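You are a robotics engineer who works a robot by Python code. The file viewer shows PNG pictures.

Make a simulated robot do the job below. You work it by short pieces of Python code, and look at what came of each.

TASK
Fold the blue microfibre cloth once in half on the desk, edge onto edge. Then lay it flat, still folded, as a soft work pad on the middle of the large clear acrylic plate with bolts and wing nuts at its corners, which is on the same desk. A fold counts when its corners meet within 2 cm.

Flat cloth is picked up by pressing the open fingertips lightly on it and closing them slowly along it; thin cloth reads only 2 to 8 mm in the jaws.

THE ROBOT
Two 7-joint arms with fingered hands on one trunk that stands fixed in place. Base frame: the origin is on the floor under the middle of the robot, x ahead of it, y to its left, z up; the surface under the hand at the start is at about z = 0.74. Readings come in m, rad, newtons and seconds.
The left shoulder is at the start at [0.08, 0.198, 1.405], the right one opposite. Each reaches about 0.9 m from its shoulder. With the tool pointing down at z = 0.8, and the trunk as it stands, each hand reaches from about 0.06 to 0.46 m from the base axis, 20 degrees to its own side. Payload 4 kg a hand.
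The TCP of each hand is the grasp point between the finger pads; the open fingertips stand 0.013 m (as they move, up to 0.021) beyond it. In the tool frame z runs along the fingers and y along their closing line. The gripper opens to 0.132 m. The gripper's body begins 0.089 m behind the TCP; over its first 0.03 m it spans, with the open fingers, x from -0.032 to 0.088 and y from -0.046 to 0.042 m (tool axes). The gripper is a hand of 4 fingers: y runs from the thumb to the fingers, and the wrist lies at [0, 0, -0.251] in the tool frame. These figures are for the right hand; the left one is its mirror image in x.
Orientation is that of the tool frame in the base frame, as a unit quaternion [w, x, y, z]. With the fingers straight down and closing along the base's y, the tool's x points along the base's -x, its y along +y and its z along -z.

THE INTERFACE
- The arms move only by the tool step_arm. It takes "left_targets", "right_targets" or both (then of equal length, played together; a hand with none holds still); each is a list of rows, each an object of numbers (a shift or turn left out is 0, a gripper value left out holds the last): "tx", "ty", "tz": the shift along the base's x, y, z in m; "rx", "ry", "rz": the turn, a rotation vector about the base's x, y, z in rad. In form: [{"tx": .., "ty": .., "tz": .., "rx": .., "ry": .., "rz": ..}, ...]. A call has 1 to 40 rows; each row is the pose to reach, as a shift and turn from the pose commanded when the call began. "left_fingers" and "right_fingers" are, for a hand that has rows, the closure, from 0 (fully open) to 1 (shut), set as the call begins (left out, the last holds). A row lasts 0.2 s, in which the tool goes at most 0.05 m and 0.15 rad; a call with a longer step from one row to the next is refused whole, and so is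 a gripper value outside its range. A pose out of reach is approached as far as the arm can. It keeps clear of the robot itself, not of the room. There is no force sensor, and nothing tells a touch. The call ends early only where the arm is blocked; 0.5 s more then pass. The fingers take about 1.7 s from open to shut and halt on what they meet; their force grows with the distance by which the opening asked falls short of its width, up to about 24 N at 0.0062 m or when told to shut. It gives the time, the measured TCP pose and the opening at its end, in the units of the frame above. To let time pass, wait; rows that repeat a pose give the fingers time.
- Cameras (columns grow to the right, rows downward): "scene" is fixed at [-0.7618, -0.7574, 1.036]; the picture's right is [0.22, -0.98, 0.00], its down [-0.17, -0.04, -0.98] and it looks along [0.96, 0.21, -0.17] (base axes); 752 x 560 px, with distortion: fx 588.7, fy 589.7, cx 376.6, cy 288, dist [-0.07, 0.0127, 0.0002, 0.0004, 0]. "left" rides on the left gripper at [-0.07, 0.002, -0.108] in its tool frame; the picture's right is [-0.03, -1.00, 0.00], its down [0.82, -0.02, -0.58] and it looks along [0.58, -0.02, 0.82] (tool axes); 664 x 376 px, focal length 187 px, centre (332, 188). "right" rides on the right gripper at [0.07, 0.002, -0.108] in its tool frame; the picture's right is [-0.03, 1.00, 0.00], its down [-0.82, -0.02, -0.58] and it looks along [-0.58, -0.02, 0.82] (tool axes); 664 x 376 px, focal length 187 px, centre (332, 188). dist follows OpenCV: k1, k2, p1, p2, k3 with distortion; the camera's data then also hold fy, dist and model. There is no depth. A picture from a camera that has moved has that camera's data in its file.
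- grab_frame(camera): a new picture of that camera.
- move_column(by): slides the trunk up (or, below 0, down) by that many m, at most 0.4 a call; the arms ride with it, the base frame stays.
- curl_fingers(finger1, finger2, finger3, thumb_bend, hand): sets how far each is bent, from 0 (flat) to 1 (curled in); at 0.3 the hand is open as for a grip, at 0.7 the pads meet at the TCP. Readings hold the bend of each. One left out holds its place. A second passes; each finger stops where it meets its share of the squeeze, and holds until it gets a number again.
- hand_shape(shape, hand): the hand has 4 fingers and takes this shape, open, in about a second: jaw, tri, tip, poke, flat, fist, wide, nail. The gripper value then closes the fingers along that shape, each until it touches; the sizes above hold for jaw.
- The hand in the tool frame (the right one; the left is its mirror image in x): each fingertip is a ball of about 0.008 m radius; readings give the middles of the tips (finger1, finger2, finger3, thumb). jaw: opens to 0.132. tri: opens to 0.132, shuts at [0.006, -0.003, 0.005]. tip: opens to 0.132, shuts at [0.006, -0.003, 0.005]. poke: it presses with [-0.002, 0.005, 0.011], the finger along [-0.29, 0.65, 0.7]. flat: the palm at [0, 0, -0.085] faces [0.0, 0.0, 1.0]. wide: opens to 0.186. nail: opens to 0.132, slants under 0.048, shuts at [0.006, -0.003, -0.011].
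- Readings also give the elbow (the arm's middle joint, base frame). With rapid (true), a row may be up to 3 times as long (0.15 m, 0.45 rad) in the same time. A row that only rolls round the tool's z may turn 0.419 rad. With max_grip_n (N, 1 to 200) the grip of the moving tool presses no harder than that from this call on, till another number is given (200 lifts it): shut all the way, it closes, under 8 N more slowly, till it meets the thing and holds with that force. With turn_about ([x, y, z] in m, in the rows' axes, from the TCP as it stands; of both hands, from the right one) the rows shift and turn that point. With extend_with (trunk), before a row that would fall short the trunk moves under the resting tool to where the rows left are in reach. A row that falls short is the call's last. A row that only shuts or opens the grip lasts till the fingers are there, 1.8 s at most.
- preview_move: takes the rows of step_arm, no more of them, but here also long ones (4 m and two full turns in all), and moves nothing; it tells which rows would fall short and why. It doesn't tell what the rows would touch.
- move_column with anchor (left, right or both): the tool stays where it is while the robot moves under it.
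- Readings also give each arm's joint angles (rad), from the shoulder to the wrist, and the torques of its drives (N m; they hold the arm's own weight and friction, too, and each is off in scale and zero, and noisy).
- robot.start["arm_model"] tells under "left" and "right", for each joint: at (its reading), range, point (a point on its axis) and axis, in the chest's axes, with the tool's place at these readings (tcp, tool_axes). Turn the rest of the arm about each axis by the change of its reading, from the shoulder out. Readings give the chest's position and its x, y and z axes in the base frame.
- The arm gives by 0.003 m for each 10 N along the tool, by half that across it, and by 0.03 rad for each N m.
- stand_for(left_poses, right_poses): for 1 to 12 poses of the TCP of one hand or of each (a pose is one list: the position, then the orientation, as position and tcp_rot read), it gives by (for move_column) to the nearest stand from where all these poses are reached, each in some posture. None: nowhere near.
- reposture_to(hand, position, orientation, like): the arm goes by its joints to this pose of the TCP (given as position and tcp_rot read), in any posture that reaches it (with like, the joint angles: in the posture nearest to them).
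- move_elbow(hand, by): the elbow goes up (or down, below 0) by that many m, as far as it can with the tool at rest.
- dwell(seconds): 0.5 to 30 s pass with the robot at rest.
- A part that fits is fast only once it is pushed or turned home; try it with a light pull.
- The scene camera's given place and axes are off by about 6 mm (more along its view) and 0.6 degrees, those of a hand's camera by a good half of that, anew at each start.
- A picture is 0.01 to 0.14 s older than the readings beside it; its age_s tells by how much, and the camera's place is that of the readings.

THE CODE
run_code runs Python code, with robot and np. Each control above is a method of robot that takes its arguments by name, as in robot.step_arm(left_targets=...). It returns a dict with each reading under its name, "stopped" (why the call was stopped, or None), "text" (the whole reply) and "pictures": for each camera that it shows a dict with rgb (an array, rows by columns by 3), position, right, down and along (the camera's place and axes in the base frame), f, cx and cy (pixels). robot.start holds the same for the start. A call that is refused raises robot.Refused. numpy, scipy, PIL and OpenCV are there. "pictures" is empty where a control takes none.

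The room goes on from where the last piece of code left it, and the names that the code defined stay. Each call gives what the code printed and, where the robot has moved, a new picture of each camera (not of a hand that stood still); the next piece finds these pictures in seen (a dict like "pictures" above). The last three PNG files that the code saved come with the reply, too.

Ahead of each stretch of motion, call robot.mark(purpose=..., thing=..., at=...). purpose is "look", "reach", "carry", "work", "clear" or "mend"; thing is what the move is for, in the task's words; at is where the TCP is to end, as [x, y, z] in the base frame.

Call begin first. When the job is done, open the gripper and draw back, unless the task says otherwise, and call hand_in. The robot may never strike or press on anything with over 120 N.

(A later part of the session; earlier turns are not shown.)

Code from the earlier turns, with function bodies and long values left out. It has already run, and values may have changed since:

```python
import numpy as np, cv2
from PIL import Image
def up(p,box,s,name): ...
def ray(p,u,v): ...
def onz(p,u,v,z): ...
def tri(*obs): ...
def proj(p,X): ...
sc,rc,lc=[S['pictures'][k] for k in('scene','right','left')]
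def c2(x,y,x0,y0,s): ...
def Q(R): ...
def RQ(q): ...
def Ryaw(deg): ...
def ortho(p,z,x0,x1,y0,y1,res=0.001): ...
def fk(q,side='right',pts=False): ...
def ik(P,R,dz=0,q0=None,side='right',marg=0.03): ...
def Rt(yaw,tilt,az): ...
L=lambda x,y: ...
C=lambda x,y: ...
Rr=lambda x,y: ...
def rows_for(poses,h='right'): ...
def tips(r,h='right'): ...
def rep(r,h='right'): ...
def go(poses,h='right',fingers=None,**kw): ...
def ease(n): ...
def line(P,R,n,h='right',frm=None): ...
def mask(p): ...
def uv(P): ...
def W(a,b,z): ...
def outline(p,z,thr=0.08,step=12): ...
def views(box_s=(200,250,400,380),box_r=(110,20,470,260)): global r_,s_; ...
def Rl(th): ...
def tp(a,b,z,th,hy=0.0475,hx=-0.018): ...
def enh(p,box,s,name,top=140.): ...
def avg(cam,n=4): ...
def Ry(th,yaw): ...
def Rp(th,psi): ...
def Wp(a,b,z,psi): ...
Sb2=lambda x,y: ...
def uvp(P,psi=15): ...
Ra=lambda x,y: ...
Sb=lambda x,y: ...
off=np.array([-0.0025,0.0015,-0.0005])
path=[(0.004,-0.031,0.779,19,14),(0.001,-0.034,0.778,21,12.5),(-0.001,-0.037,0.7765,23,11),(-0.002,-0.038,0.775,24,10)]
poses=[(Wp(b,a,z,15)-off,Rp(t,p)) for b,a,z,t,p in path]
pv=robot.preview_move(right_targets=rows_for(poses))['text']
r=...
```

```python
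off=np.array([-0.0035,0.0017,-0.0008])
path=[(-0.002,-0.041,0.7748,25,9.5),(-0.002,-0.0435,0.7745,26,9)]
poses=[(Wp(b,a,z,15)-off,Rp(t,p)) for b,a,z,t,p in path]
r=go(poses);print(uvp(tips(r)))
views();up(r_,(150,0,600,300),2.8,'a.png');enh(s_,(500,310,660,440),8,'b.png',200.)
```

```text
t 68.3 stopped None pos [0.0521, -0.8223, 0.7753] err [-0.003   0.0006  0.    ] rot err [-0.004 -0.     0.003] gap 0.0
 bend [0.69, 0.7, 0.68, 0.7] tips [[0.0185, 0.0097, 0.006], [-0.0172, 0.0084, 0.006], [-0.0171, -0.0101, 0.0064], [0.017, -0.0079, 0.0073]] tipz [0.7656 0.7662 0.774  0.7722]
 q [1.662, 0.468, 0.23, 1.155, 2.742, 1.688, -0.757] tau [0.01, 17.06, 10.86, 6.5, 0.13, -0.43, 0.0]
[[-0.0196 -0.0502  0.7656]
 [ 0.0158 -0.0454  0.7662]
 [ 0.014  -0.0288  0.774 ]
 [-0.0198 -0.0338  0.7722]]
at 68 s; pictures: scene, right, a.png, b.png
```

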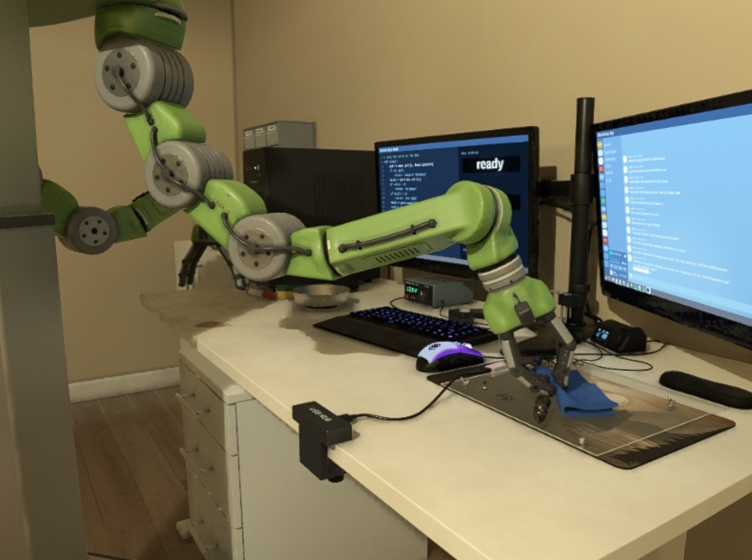

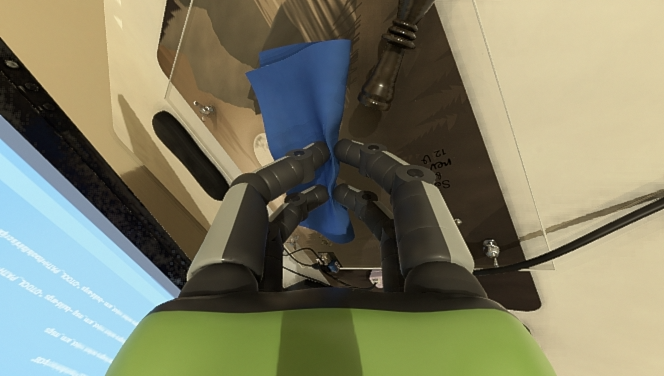

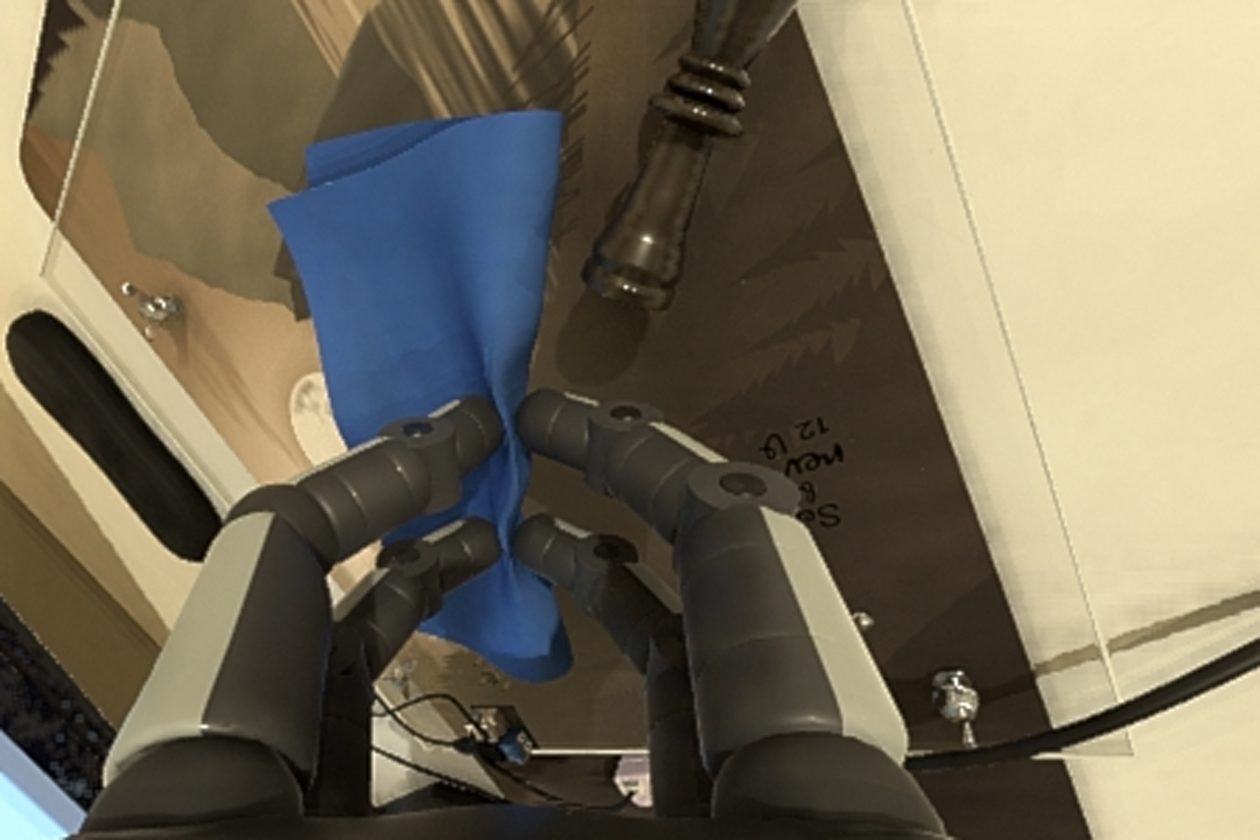

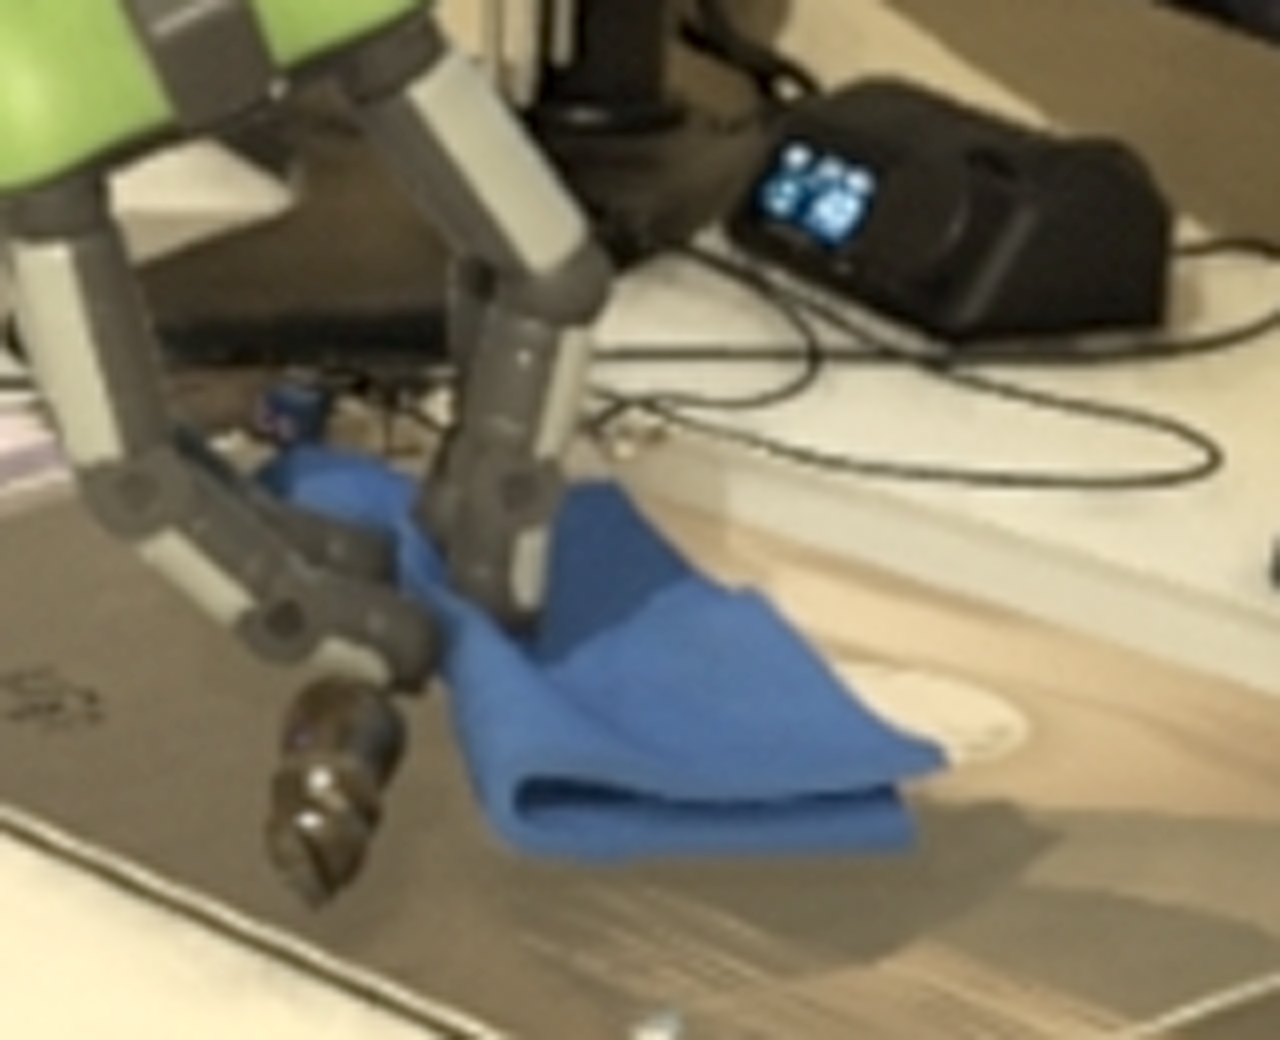

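```python
off=np.array([-0.003,0.0008,0.0])
path=[(-0.001,-0.045,0.781,25,9),(0.001,-0.047,0.788,23,9),(0.003,-0.047,0.797,20,10),(0.006,-0.043,0.807,16,11),(0.009,-0.036,0.815,13,12)]
poses=[(Wp(b,a,z,15)-off,Rp(t,p)) for b,a,z,t,p in path]
robot.mark(purpose='clear',thing='folded blue microfibre cloth',at=[float(x) for x in poses[-1][0]+off])
r=go(poses,fingers=0.62);print(uvp(tips(r)))
views();up(r_,(200,20,500,260),4.2,'a.png');enh(s_,(520,350,650,440),10,'b.png',200.)
```

```text
t 69.8 stopped None pos [0.0629, -0.8255, 0.8158] err [-0.0043  0.0009  0.0008] rot err [-0.003 -0.002  0.003] gap 0.0509
 bend [0.55, 0.55, 0.55, 0.55] tips [[0.0175, 0.0336, 0.0045], [-0.0179, 0.034, 0.0047], [-0.0185, -0.0336, 0.0052], [0.0178, -0.0334, 0.0051]] tipz [0.8037 0.8035 0.8184 0.8184]
 q [1.625, 0.707, 0.248, 0.901, 2.543, 1.997, -0.915] tau [0.04, 18.59, 11.63, 6.84, 0.11, -0.28, 0.03]
[[-0.0081 -0.0689  0.8037]
 [ 0.0273 -0.0675  0.8035]
 [ 0.0246 -0.0016  0.8184]
 [-0.0117 -0.0037  0.8184]]
at 70 s; pictures: scene, right, a.png, b.png
```

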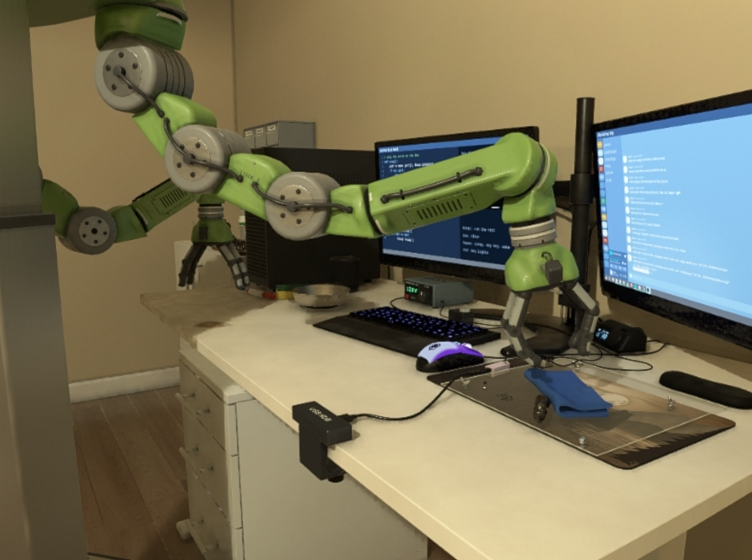

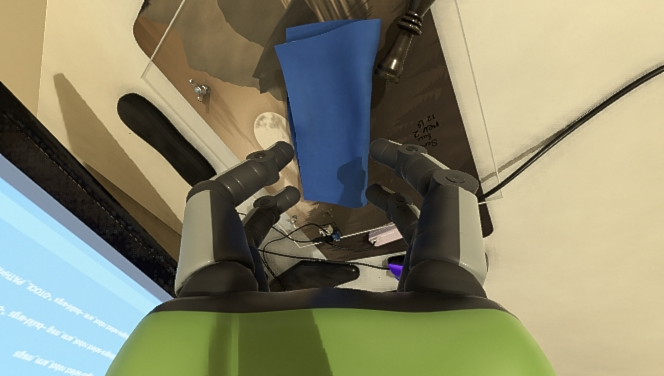

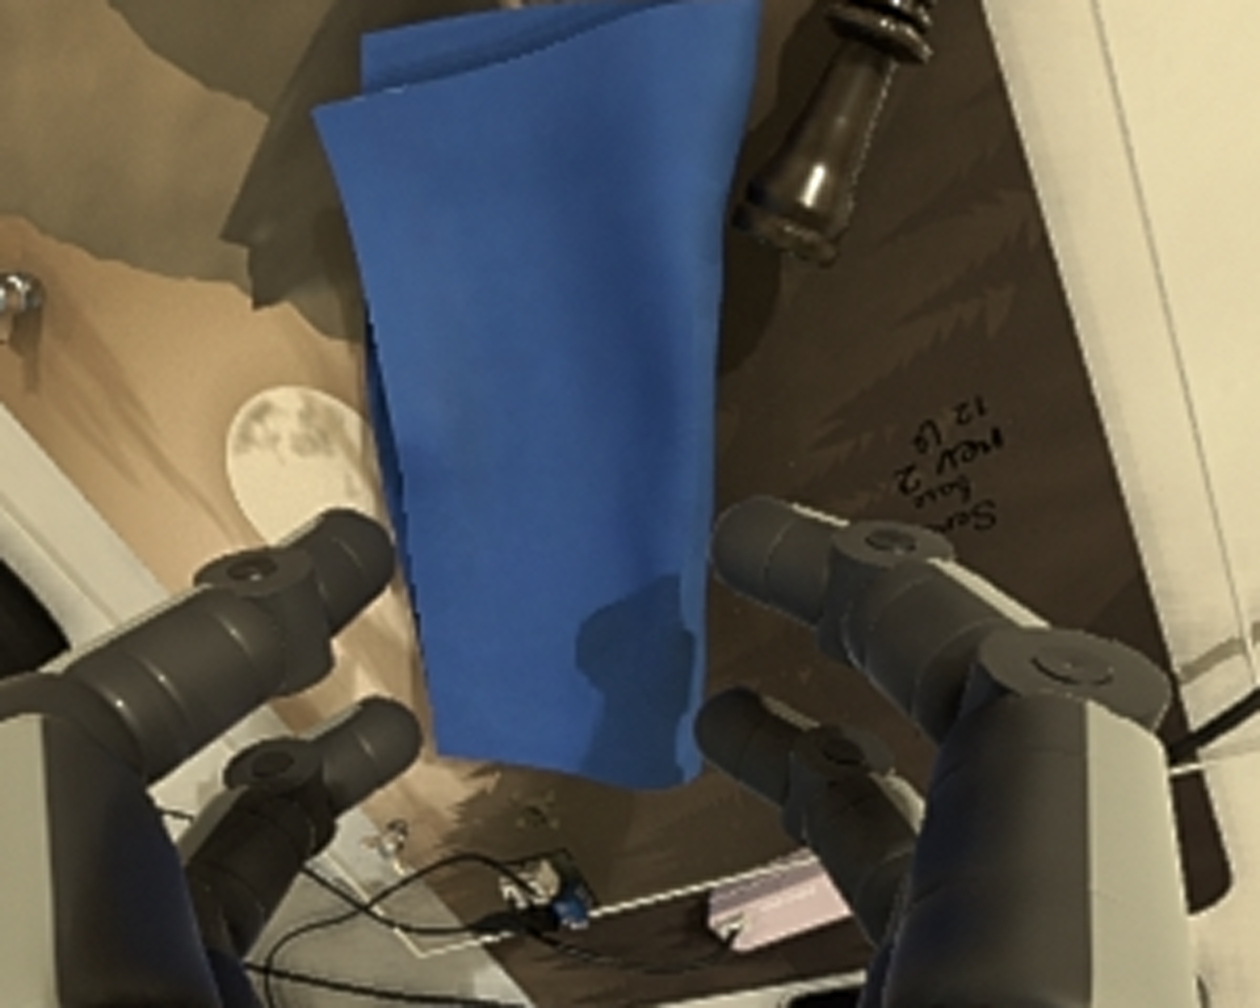

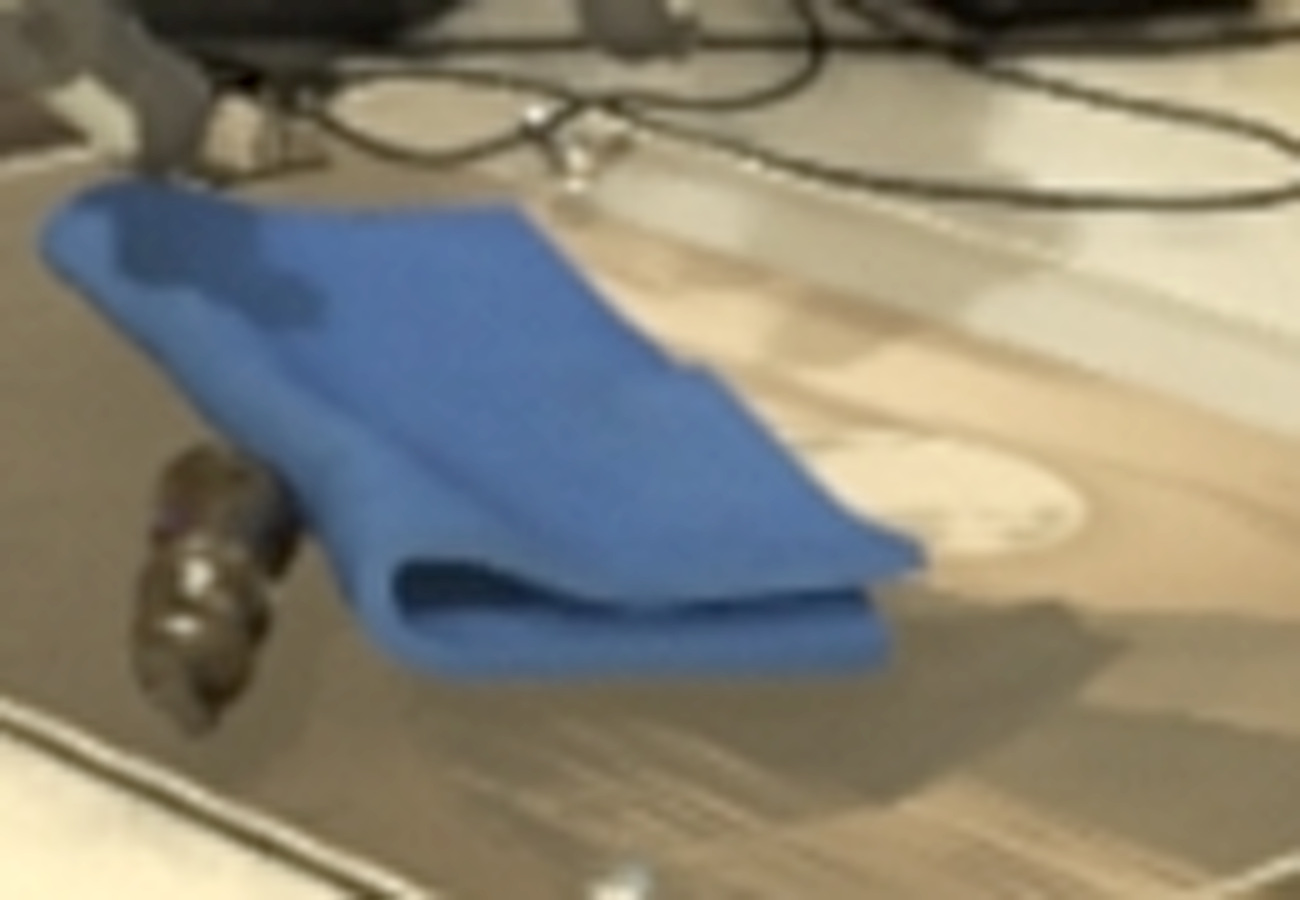

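```python
Ra=lambda x,y:c2(x,y,200,20,4.2);Sb=lambda x,y:c2(x,y,520,350,10)
for n,a,b in (('A',(314,108),(925,548)),('D',(362,34),(890,640)),('B',(438,753),(520,208)),('foldA',(759,2),(357,600)),('foldB',(698,770),(40,240)),('base',(785,235),(225,500)),('bump',(400,450),(700,365))):
    X,e=tri((r_,*Ra(*a)),(s_,*Sb(*b)));print(n,uvp(X),e)
for a in((365,330),(372,420),(392,520),(415,640)):print('bottom edge',uvp(onz(r_,*Ra(*a),0.749)))
for a in((722,230),(716,420),(707,620)):print('fold',uvp(onz(r_,*Ra(*a),0.758)))
enh(r_,(270,90,330,215),10,'a.png',160.);enh(r_,(260,10,400,100),9,'c.png',160.)
rK=r_;sK=s_
```

```text
A [-0.0734  0.0163  0.7583] [0.001, 0.001]
D [-0.0836  0.008   0.7502] [0.0008, 0.0008]
B [0.0764 0.0186 0.7559] [0.001, 0.001]
foldA [-0.0803 -0.0612  0.7564] [0.001, 0.001]
foldB [ 0.0766 -0.0562  0.7526] [0.0008, 0.0008]
base [-0.0489 -0.0681  0.7582] [0.0008, 0.0008]
bump [-0.0132  0.0102  0.7621] [0.0012, 0.0012]
bottom edge [-0.035   0.0182  0.749 ]
bottom edge [-0.016   0.0209  0.749 ]
bottom edge [0.0083 0.0209 0.749 ]
bottom edge [0.0428 0.0212 0.749 ]
fold [-0.05  -0.058  0.758]
fold [-0.0174 -0.0582  0.758 ]
fold [ 0.0277 -0.058   0.758 ]
at 70 s; pictures: a.png, c.png
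```

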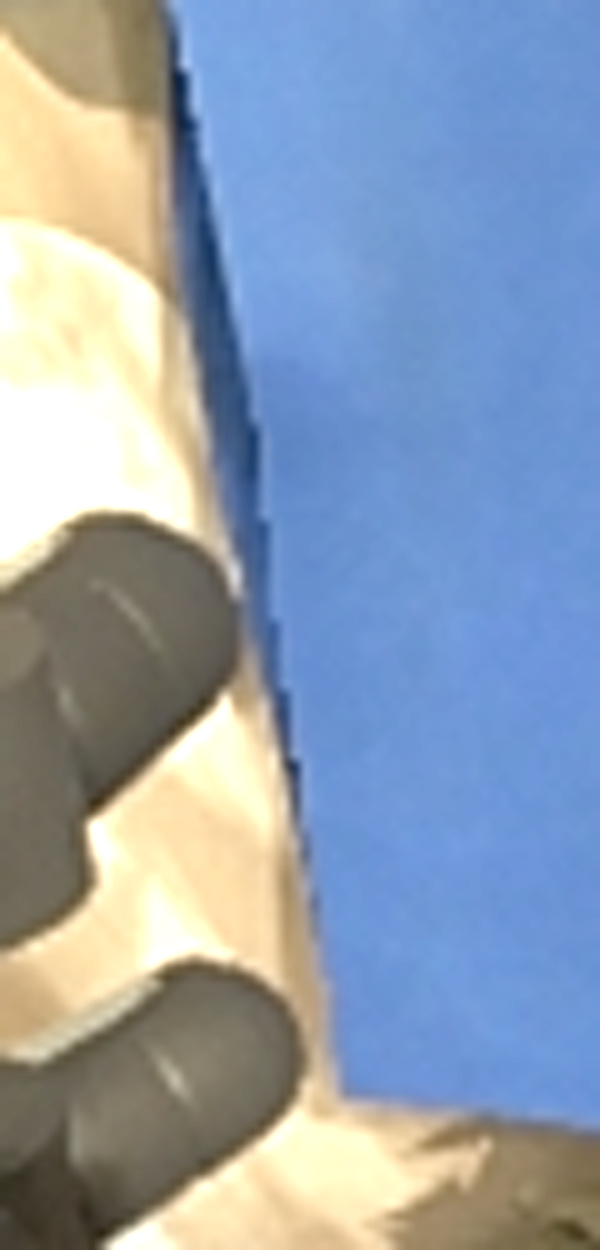

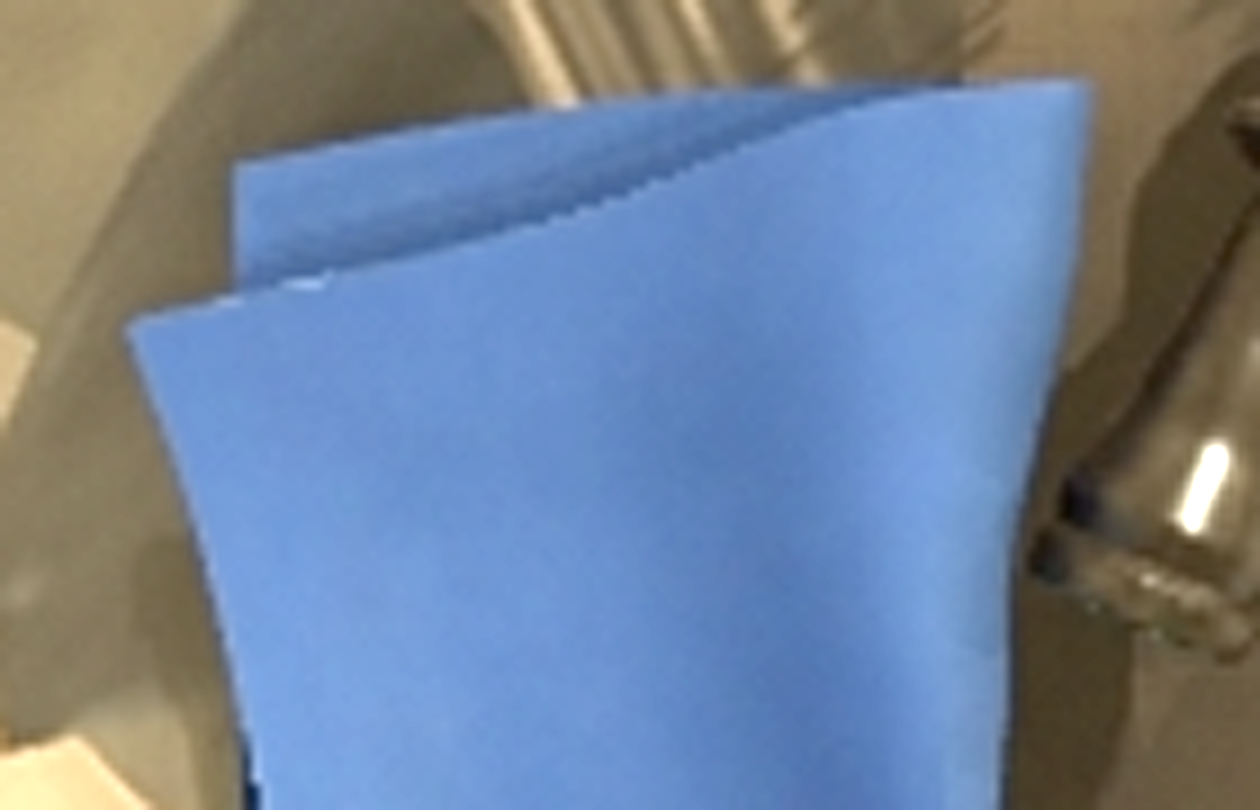

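```python
def ft(a,b,z,th,psi,hy=0.0337):
    R=Rp(th,psi);return (Wp(a,b,z,15)-R.apply([0,hy,0.005])-off,R)
off=np.array([-0.0038,0.001,0.0003])
path=[(0.007,-0.060,0.8025,14,12.5),(0.003,-0.045,0.798,16,13),(0.0,-0.030,0.789,17,14),(-0.002,-0.022,0.778,18,14),(-0.002,-0.020,0.770,18,14),(-0.002,-0.020,0.7662,18,14)]
poses=[ft(*p) for p in path]
pv=robot.preview_move(right_targets=rows_for(poses+[ft(-0.002,0.002,0.765,18,14)]))['text'];print(pv)
if pv.startswith('every'):
    robot.mark(purpose='reach',thing='folded blue microfibre cloth',at=[float(x) for x in poses[-1][0]+off])
    r=go(poses);print(uvp(tips(r)))
    views();up(r_,(230,20,530,260),4.2,'a.png');enh(s_,(520,350,650,440),10,'b.png',200.)
```

```text
every row is in reach
right fingertips at the last pose, as now bent (base frame): [[0.047, -0.87, 0.766], [0.082, -0.861, 0.766], [0.097, -0.923, 0.787], [0.062, -0.931, 0.787]]
t 71.4 stopped None pos [0.0661, -0.8744, 0.7812] err [-0.0028  0.0001  0.0001] rot err [-0.002  0.002 -0.001] gap 0.0504
 bend [0.55, 0.55, 0.55, 0.55] tips [[0.0175, 0.0336, 0.0045], [-0.0179, 0.034, 0.0047], [-0.0185, -0.0336, 0.0052], [0.0178, -0.0334, 0.0051]] tipz [0.7665 0.7661 0.7866 0.7868]
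 q [1.627, 0.932, 0.03, 0.668, 2.768, 1.583, -0.778] tau [-0.57, 20.15, 10.97, 6.0, 0.18, -0.27, 0.01]
[[-0.0187 -0.0192  0.7665]
 [ 0.0167 -0.0189  0.7661]
 [ 0.0161  0.0455  0.7866]
 [-0.0202  0.0446  0.7868]]
at 72 s; pictures: scene, right, a.png, b.png
```

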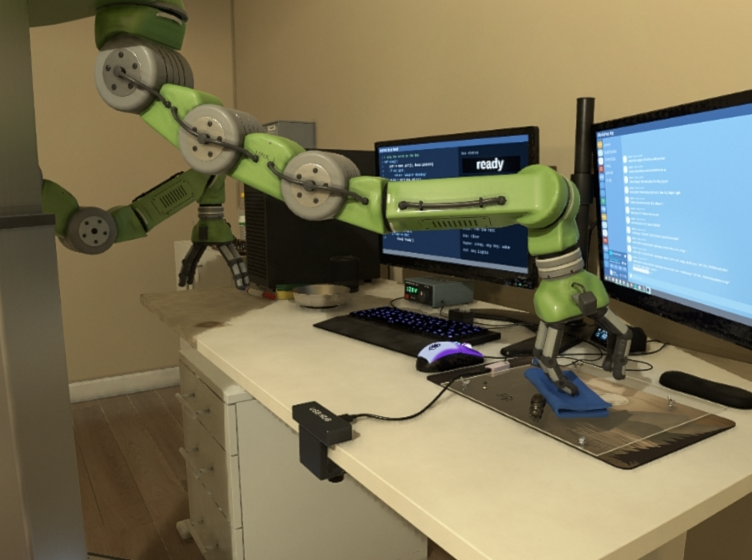

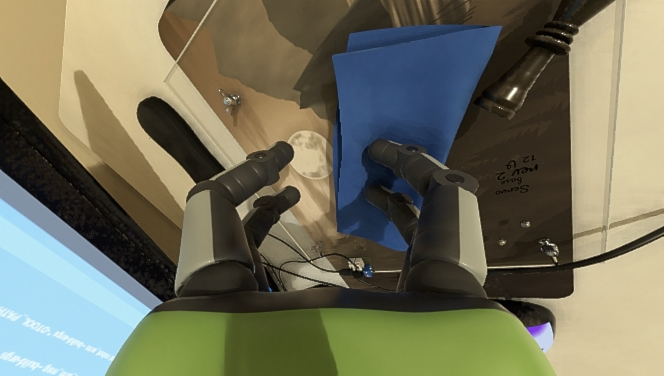

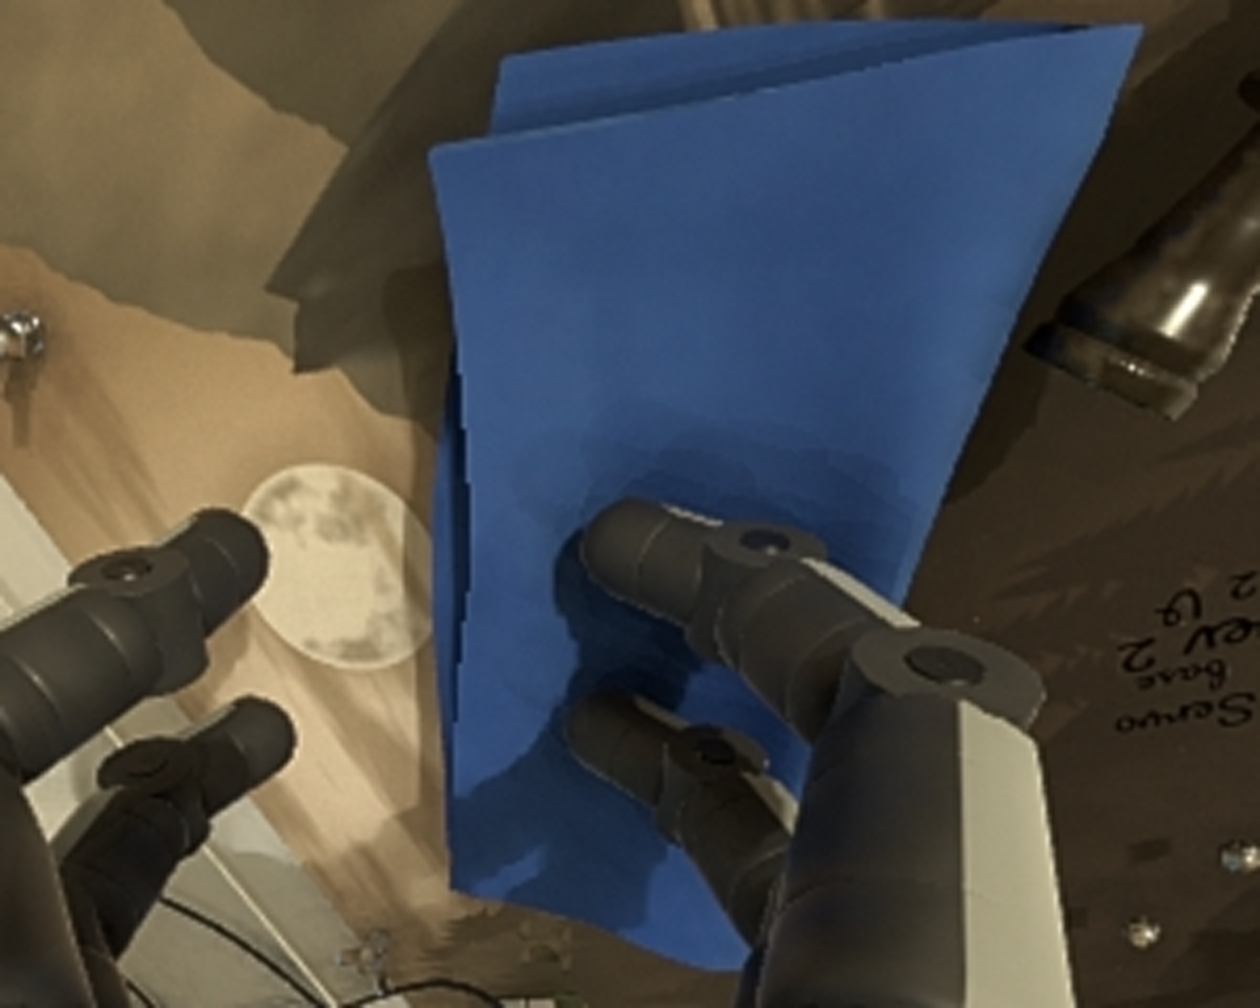

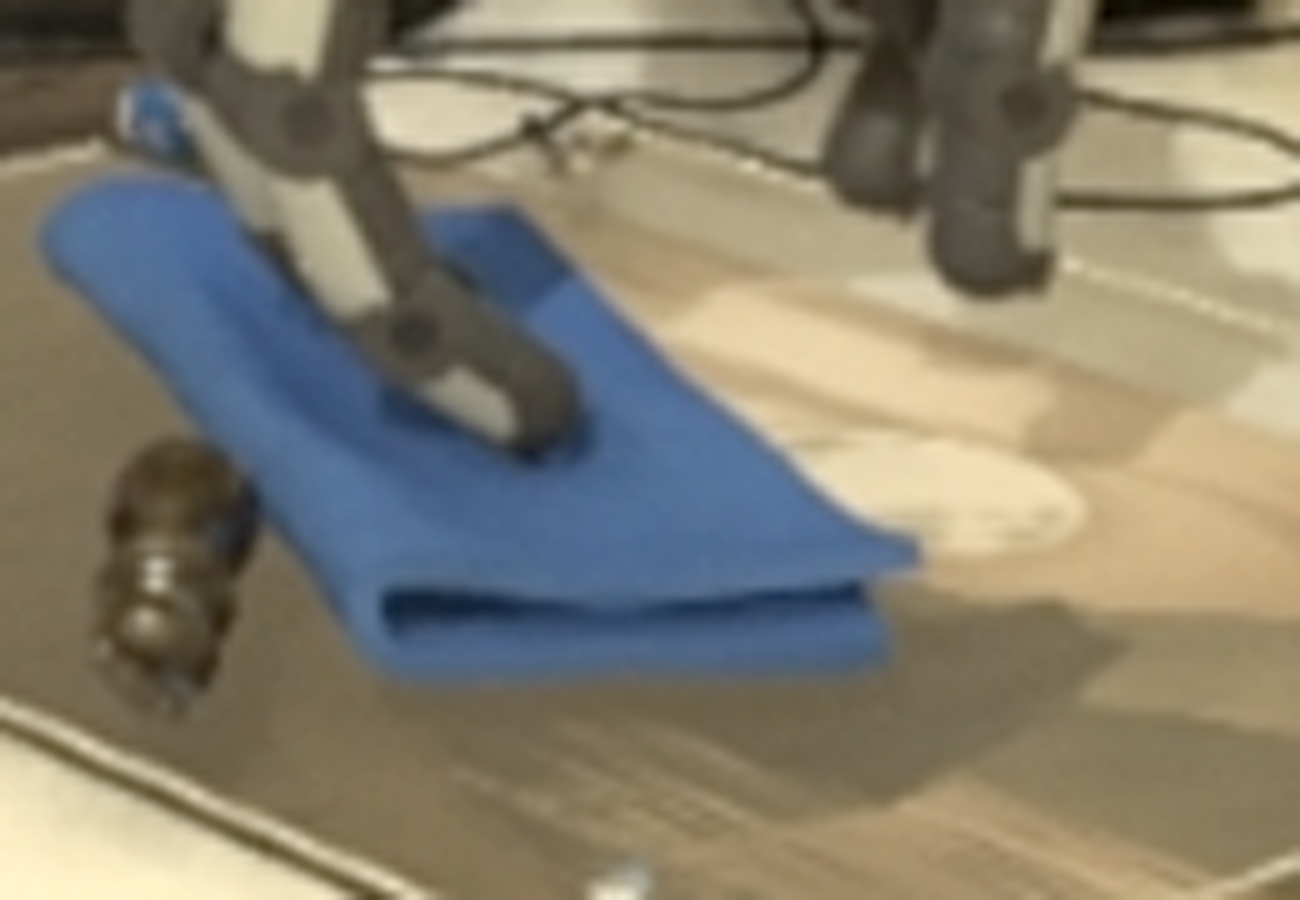

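```python
s_a=s_
views();enh(s_,(520,380,570,430),12,'b.png',200.);enh(s_a,(520,380,570,430),12,'a.png',200.);enh(sc,(520,380,570,430),12,'c.png',200.)
Image.fromarray(np.hstack([np.array(Image.open(n)) for n in('c.png','a.png','b.png')])).save('c.png')
up(r_,(440,0,640,130),6,'a.png')
print('base',uvp(onz(r_,496,107,0.757)),'collar',uvp(onz(r_,553,37,0.754)))
```

```text
base [-0.0468 -0.0736  0.757 ] collar [-0.0752 -0.0846  0.754 ]
at 72 s; pictures: b.png, c.png, a.png
```

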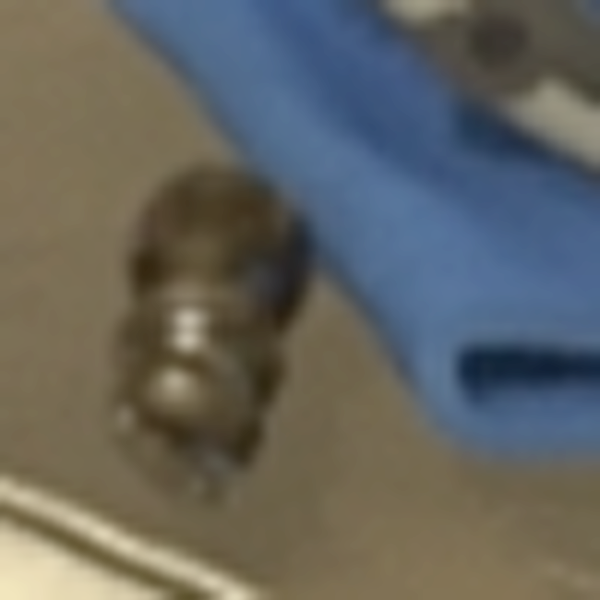

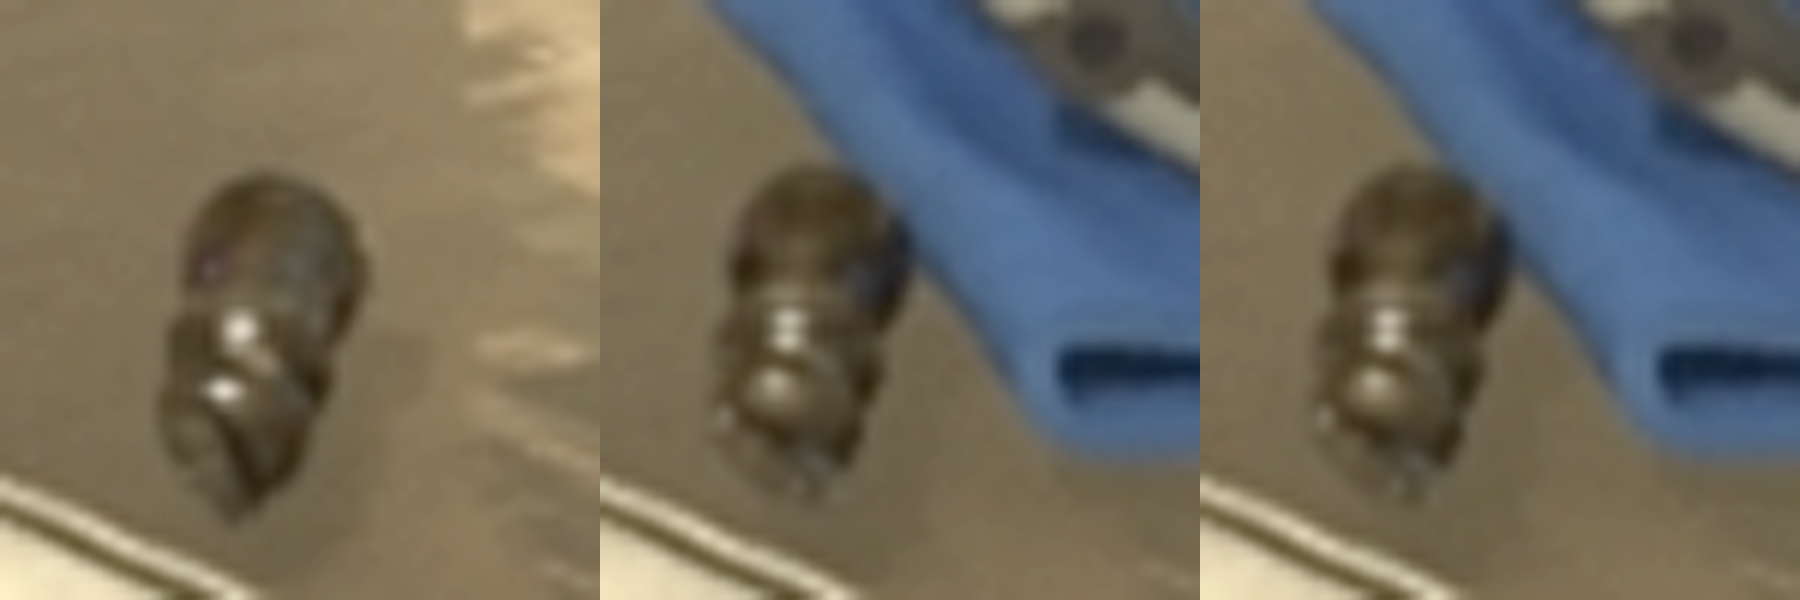

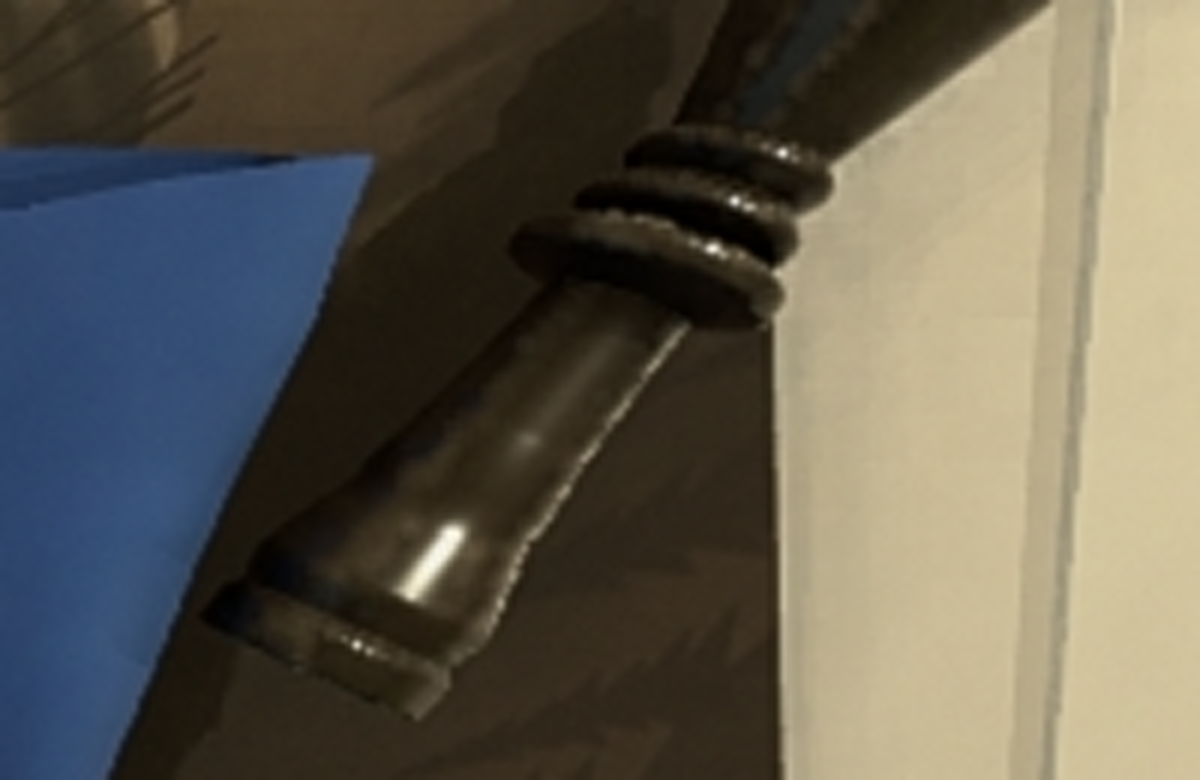

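```python
off=np.array([-0.0028,0.0001,0.0001])
robot.mark(purpose='carry',thing='folded blue microfibre cloth',at=[float(x) for x in ft(-0.002,0.002,0.7655,18,14)[0]+off])
r=go([ft(-0.002,-0.017,0.7656,18,14),ft(-0.002,-0.014,0.7655,18,14),ft(-0.002,-0.011,0.7655,18,14)]);print(uvp(tips(r)))
views();up(r_,(300,0,620,260),4,'a.png');enh(s_,(520,350,650,440),10,'b.png',200.)
```

```text
t 73.3 stopped None pos [0.0668, -0.8816, 0.7812] err [-0.0034  0.0007  0.0006] rot err [ 0.003 -0.001  0.002] gap 0.0504
 bend [0.55, 0.55, 0.55, 0.55] tips [[0.0175, 0.0336, 0.0045], [-0.0179, 0.034, 0.0047], [-0.0185, -0.0336, 0.0052], [0.0178, -0.0334, 0.0051]] tipz [0.7666 0.7663 0.7866 0.7866]
 q [1.625, 1.0, -0.01, 0.599, 2.791, 1.529, -0.757] tau [-0.13, 20.1, 11.63, 6.6, 0.0, -0.34, -0.02]
[[-0.0199 -0.0121  0.7666]
 [ 0.0155 -0.0119  0.7663]
 [ 0.015   0.0526  0.7866]
 [-0.0213  0.0518  0.7866]]
at 73 s; pictures: scene, right, a.png, b.png
```

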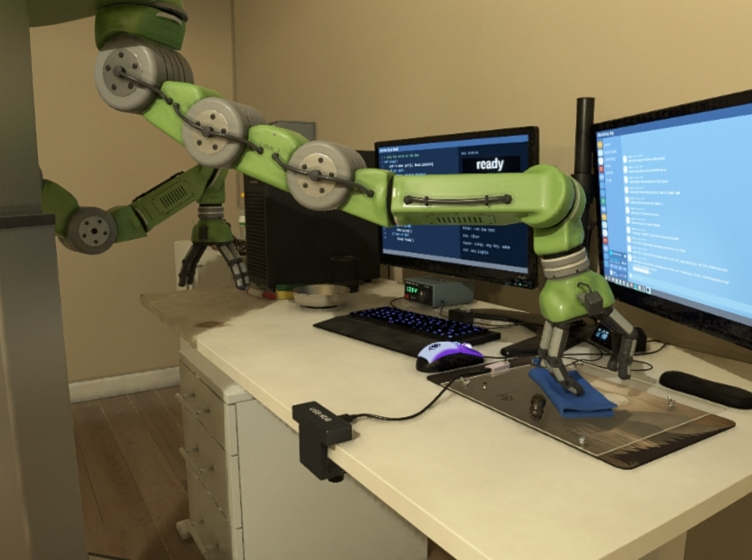

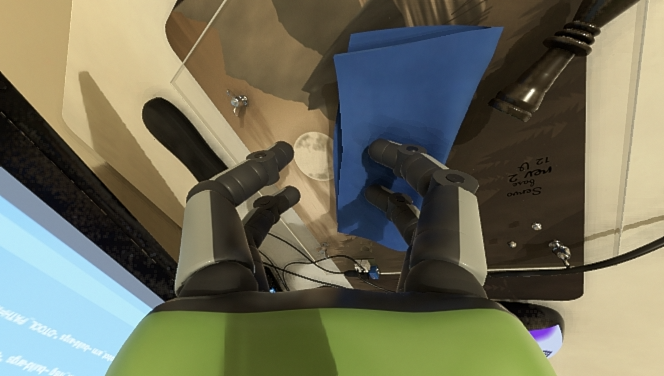

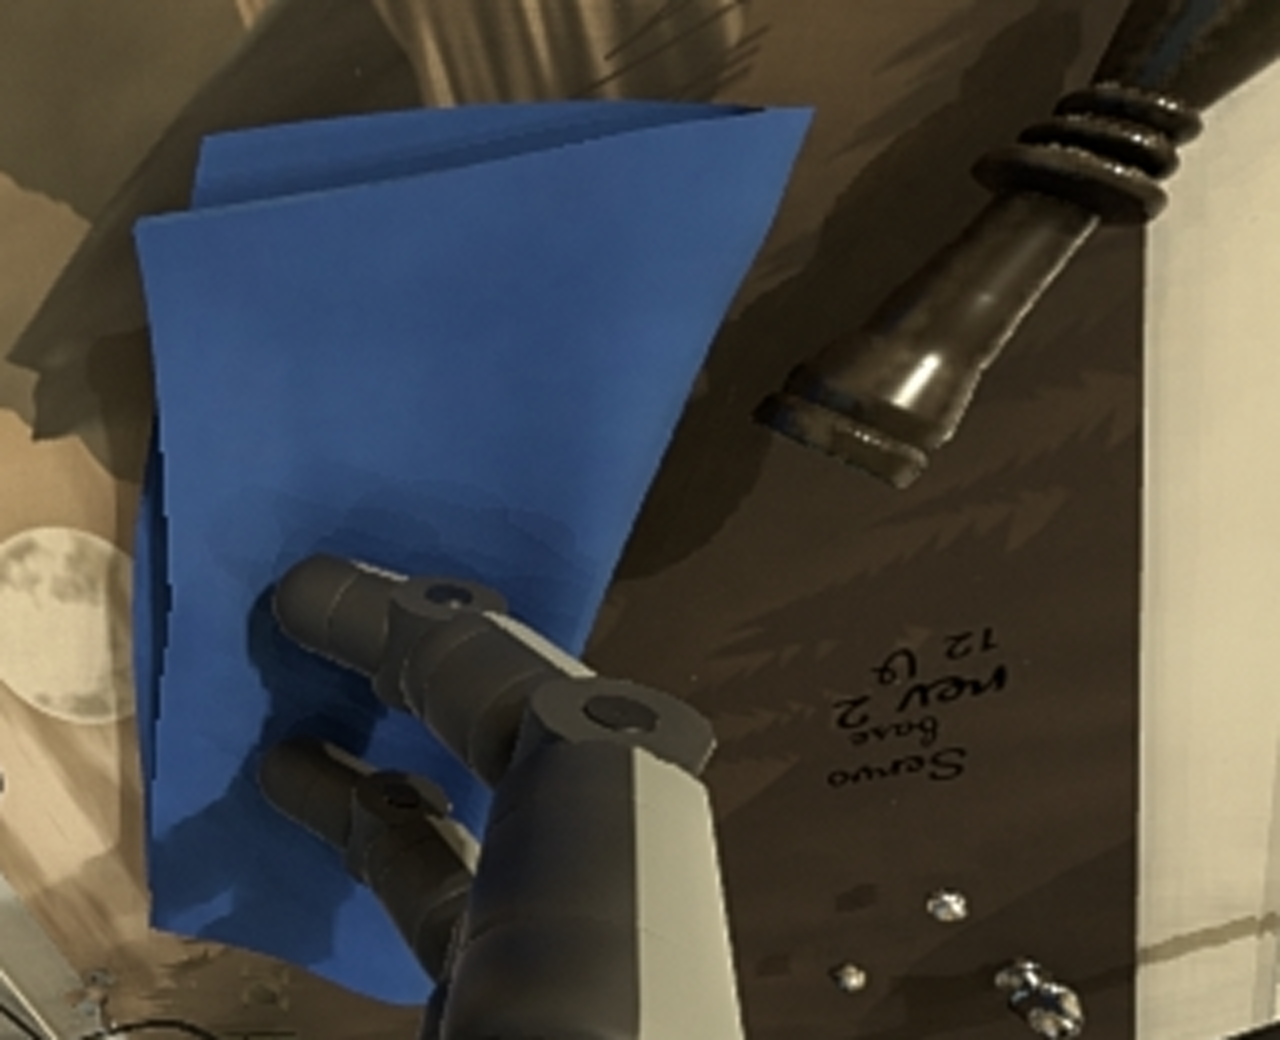

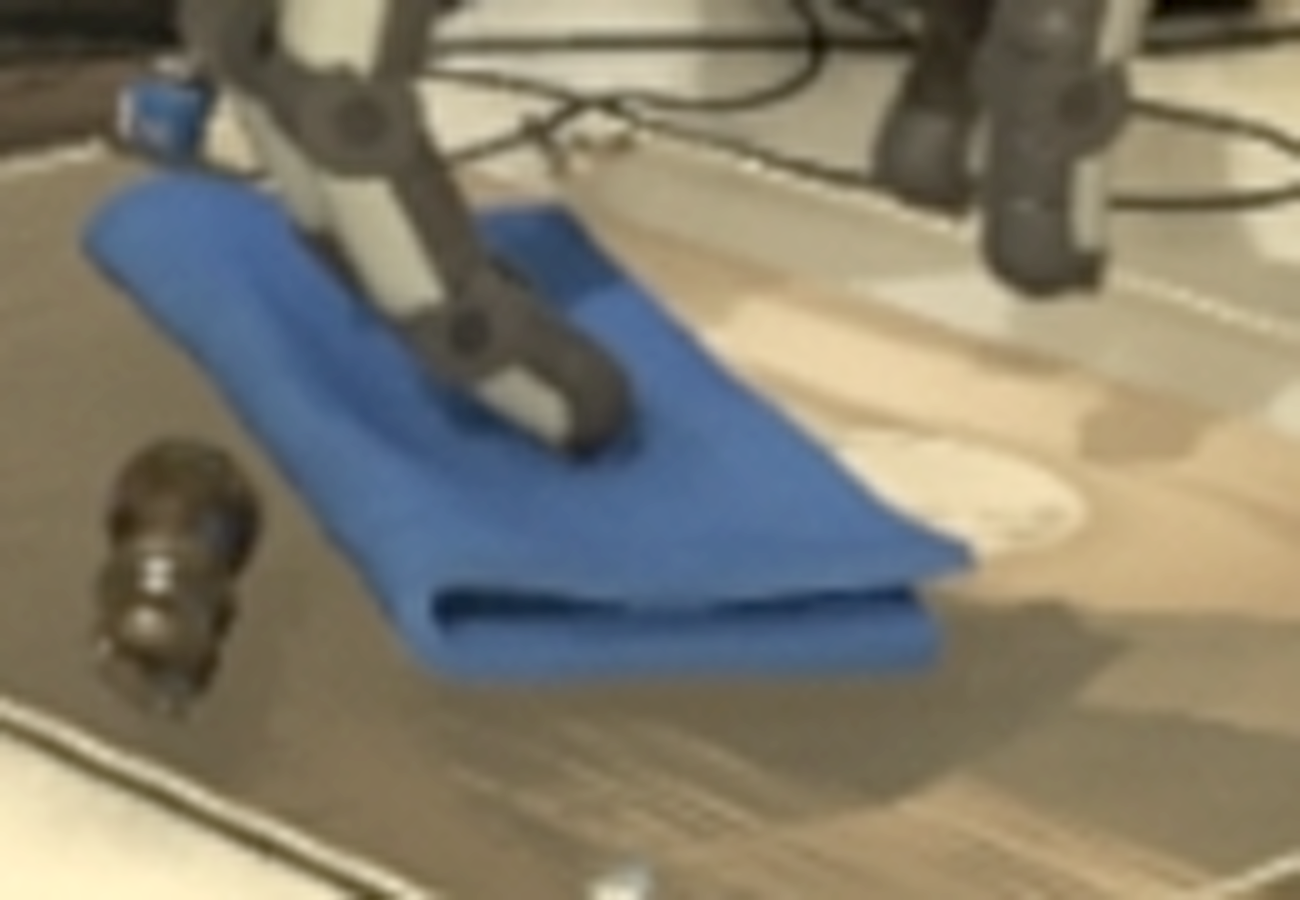

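```python
off=np.array([-0.0034,0.0007,0.0006])
poses=[ft(-0.001,-0.0075,0.7661,17.5,14),ft(0.0,-0.003,0.7661,17,14),ft(0.0,0.0005,0.7661,17,14),ft(0.0,0.002,0.7661,17,14)]
pv=robot.preview_move(right_targets=rows_for(poses))['text'];print(pv)
if pv.startswith('every'):
    r=go(poses);print(uvp(tips(r)))
    poses=[ft(0.0,0.002,0.772,17,14),ft(0.0,-0.001,0.783,17,14),ft(-0.001,-0.010,0.796,16,14),ft(-0.003,-0.022,0.805,15,14)]
    robot.mark(purpose='clear',thing='folded blue microfibre cloth',at=[float(x) for x in poses[-1][0]+off])
    r=go(poses);print(uvp(tips(r)))
    views();up(r_,(260,0,580,260),4,'a.png');enh(s_,(520,350,650,440),10,'b.png',200.)
```

```text
every row is in reach
right fingertips at the last pose, as now bent (base frame): [[0.048, -0.869, 0.767], [0.083, -0.86, 0.767], [0.099, -0.922, 0.787], [0.064, -0.93, 0.787]]
t 75.0 stopped None pos [0.0719, -0.8926, 0.7818] err [-0.0043  0.0026  0.0017] rot err [-0.005  0.001 -0.001] gap 0.0504
 bend [0.55, 0.55, 0.55, 0.55] tips [[0.0175, 0.0336, 0.0045], [-0.0179, 0.034, 0.0047], [-0.0185, -0.0336, 0.0052], [0.0178, -0.0334, 0.0051]] tipz [0.7676 0.7672 0.7868 0.7869]
 q [1.614, 1.244, -0.169, 0.349, 2.859, 1.337, -0.689] tau [-0.17, 21.33, 11.78, 6.49, 0.06, -0.25, -0.03]
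[[-0.0178 -0.0004  0.7676]
 [ 0.0176 -0.      0.7672]
 [ 0.017   0.0647  0.7868]
 [-0.0193  0.0638  0.7869]]
t 76.3 stopped None pos [0.0629, -0.8731, 0.8192] err [-0.0043  0.0002  0.0012] rot err [-0.007 -0.001  0.001] gap 0.0504
 bend [0.55, 0.55, 0.55, 0.55] tips [[0.0175, 0.0336, 0.0045], [-0.0179, 0.034, 0.0047], [-0.0185, -0.0336, 0.0052], [0.0176, -0.0337, 0.0058]] tipz [0.8059 0.8056 0.8231 0.8226]
 q [1.627, 0.929, 0.239, 0.459, 2.731, 1.634, -0.796] tau [-0.15, 20.95, 12.08, 6.57, 0.13, -0.34, 0.03]
[[-0.0215 -0.0219  0.8059]
 [ 0.0139 -0.0217  0.8056]
 [ 0.0134  0.0436  0.8231]
 [-0.0227  0.0433  0.8226]]
at 76 s; pictures: scene, right, a.png, b.png
```

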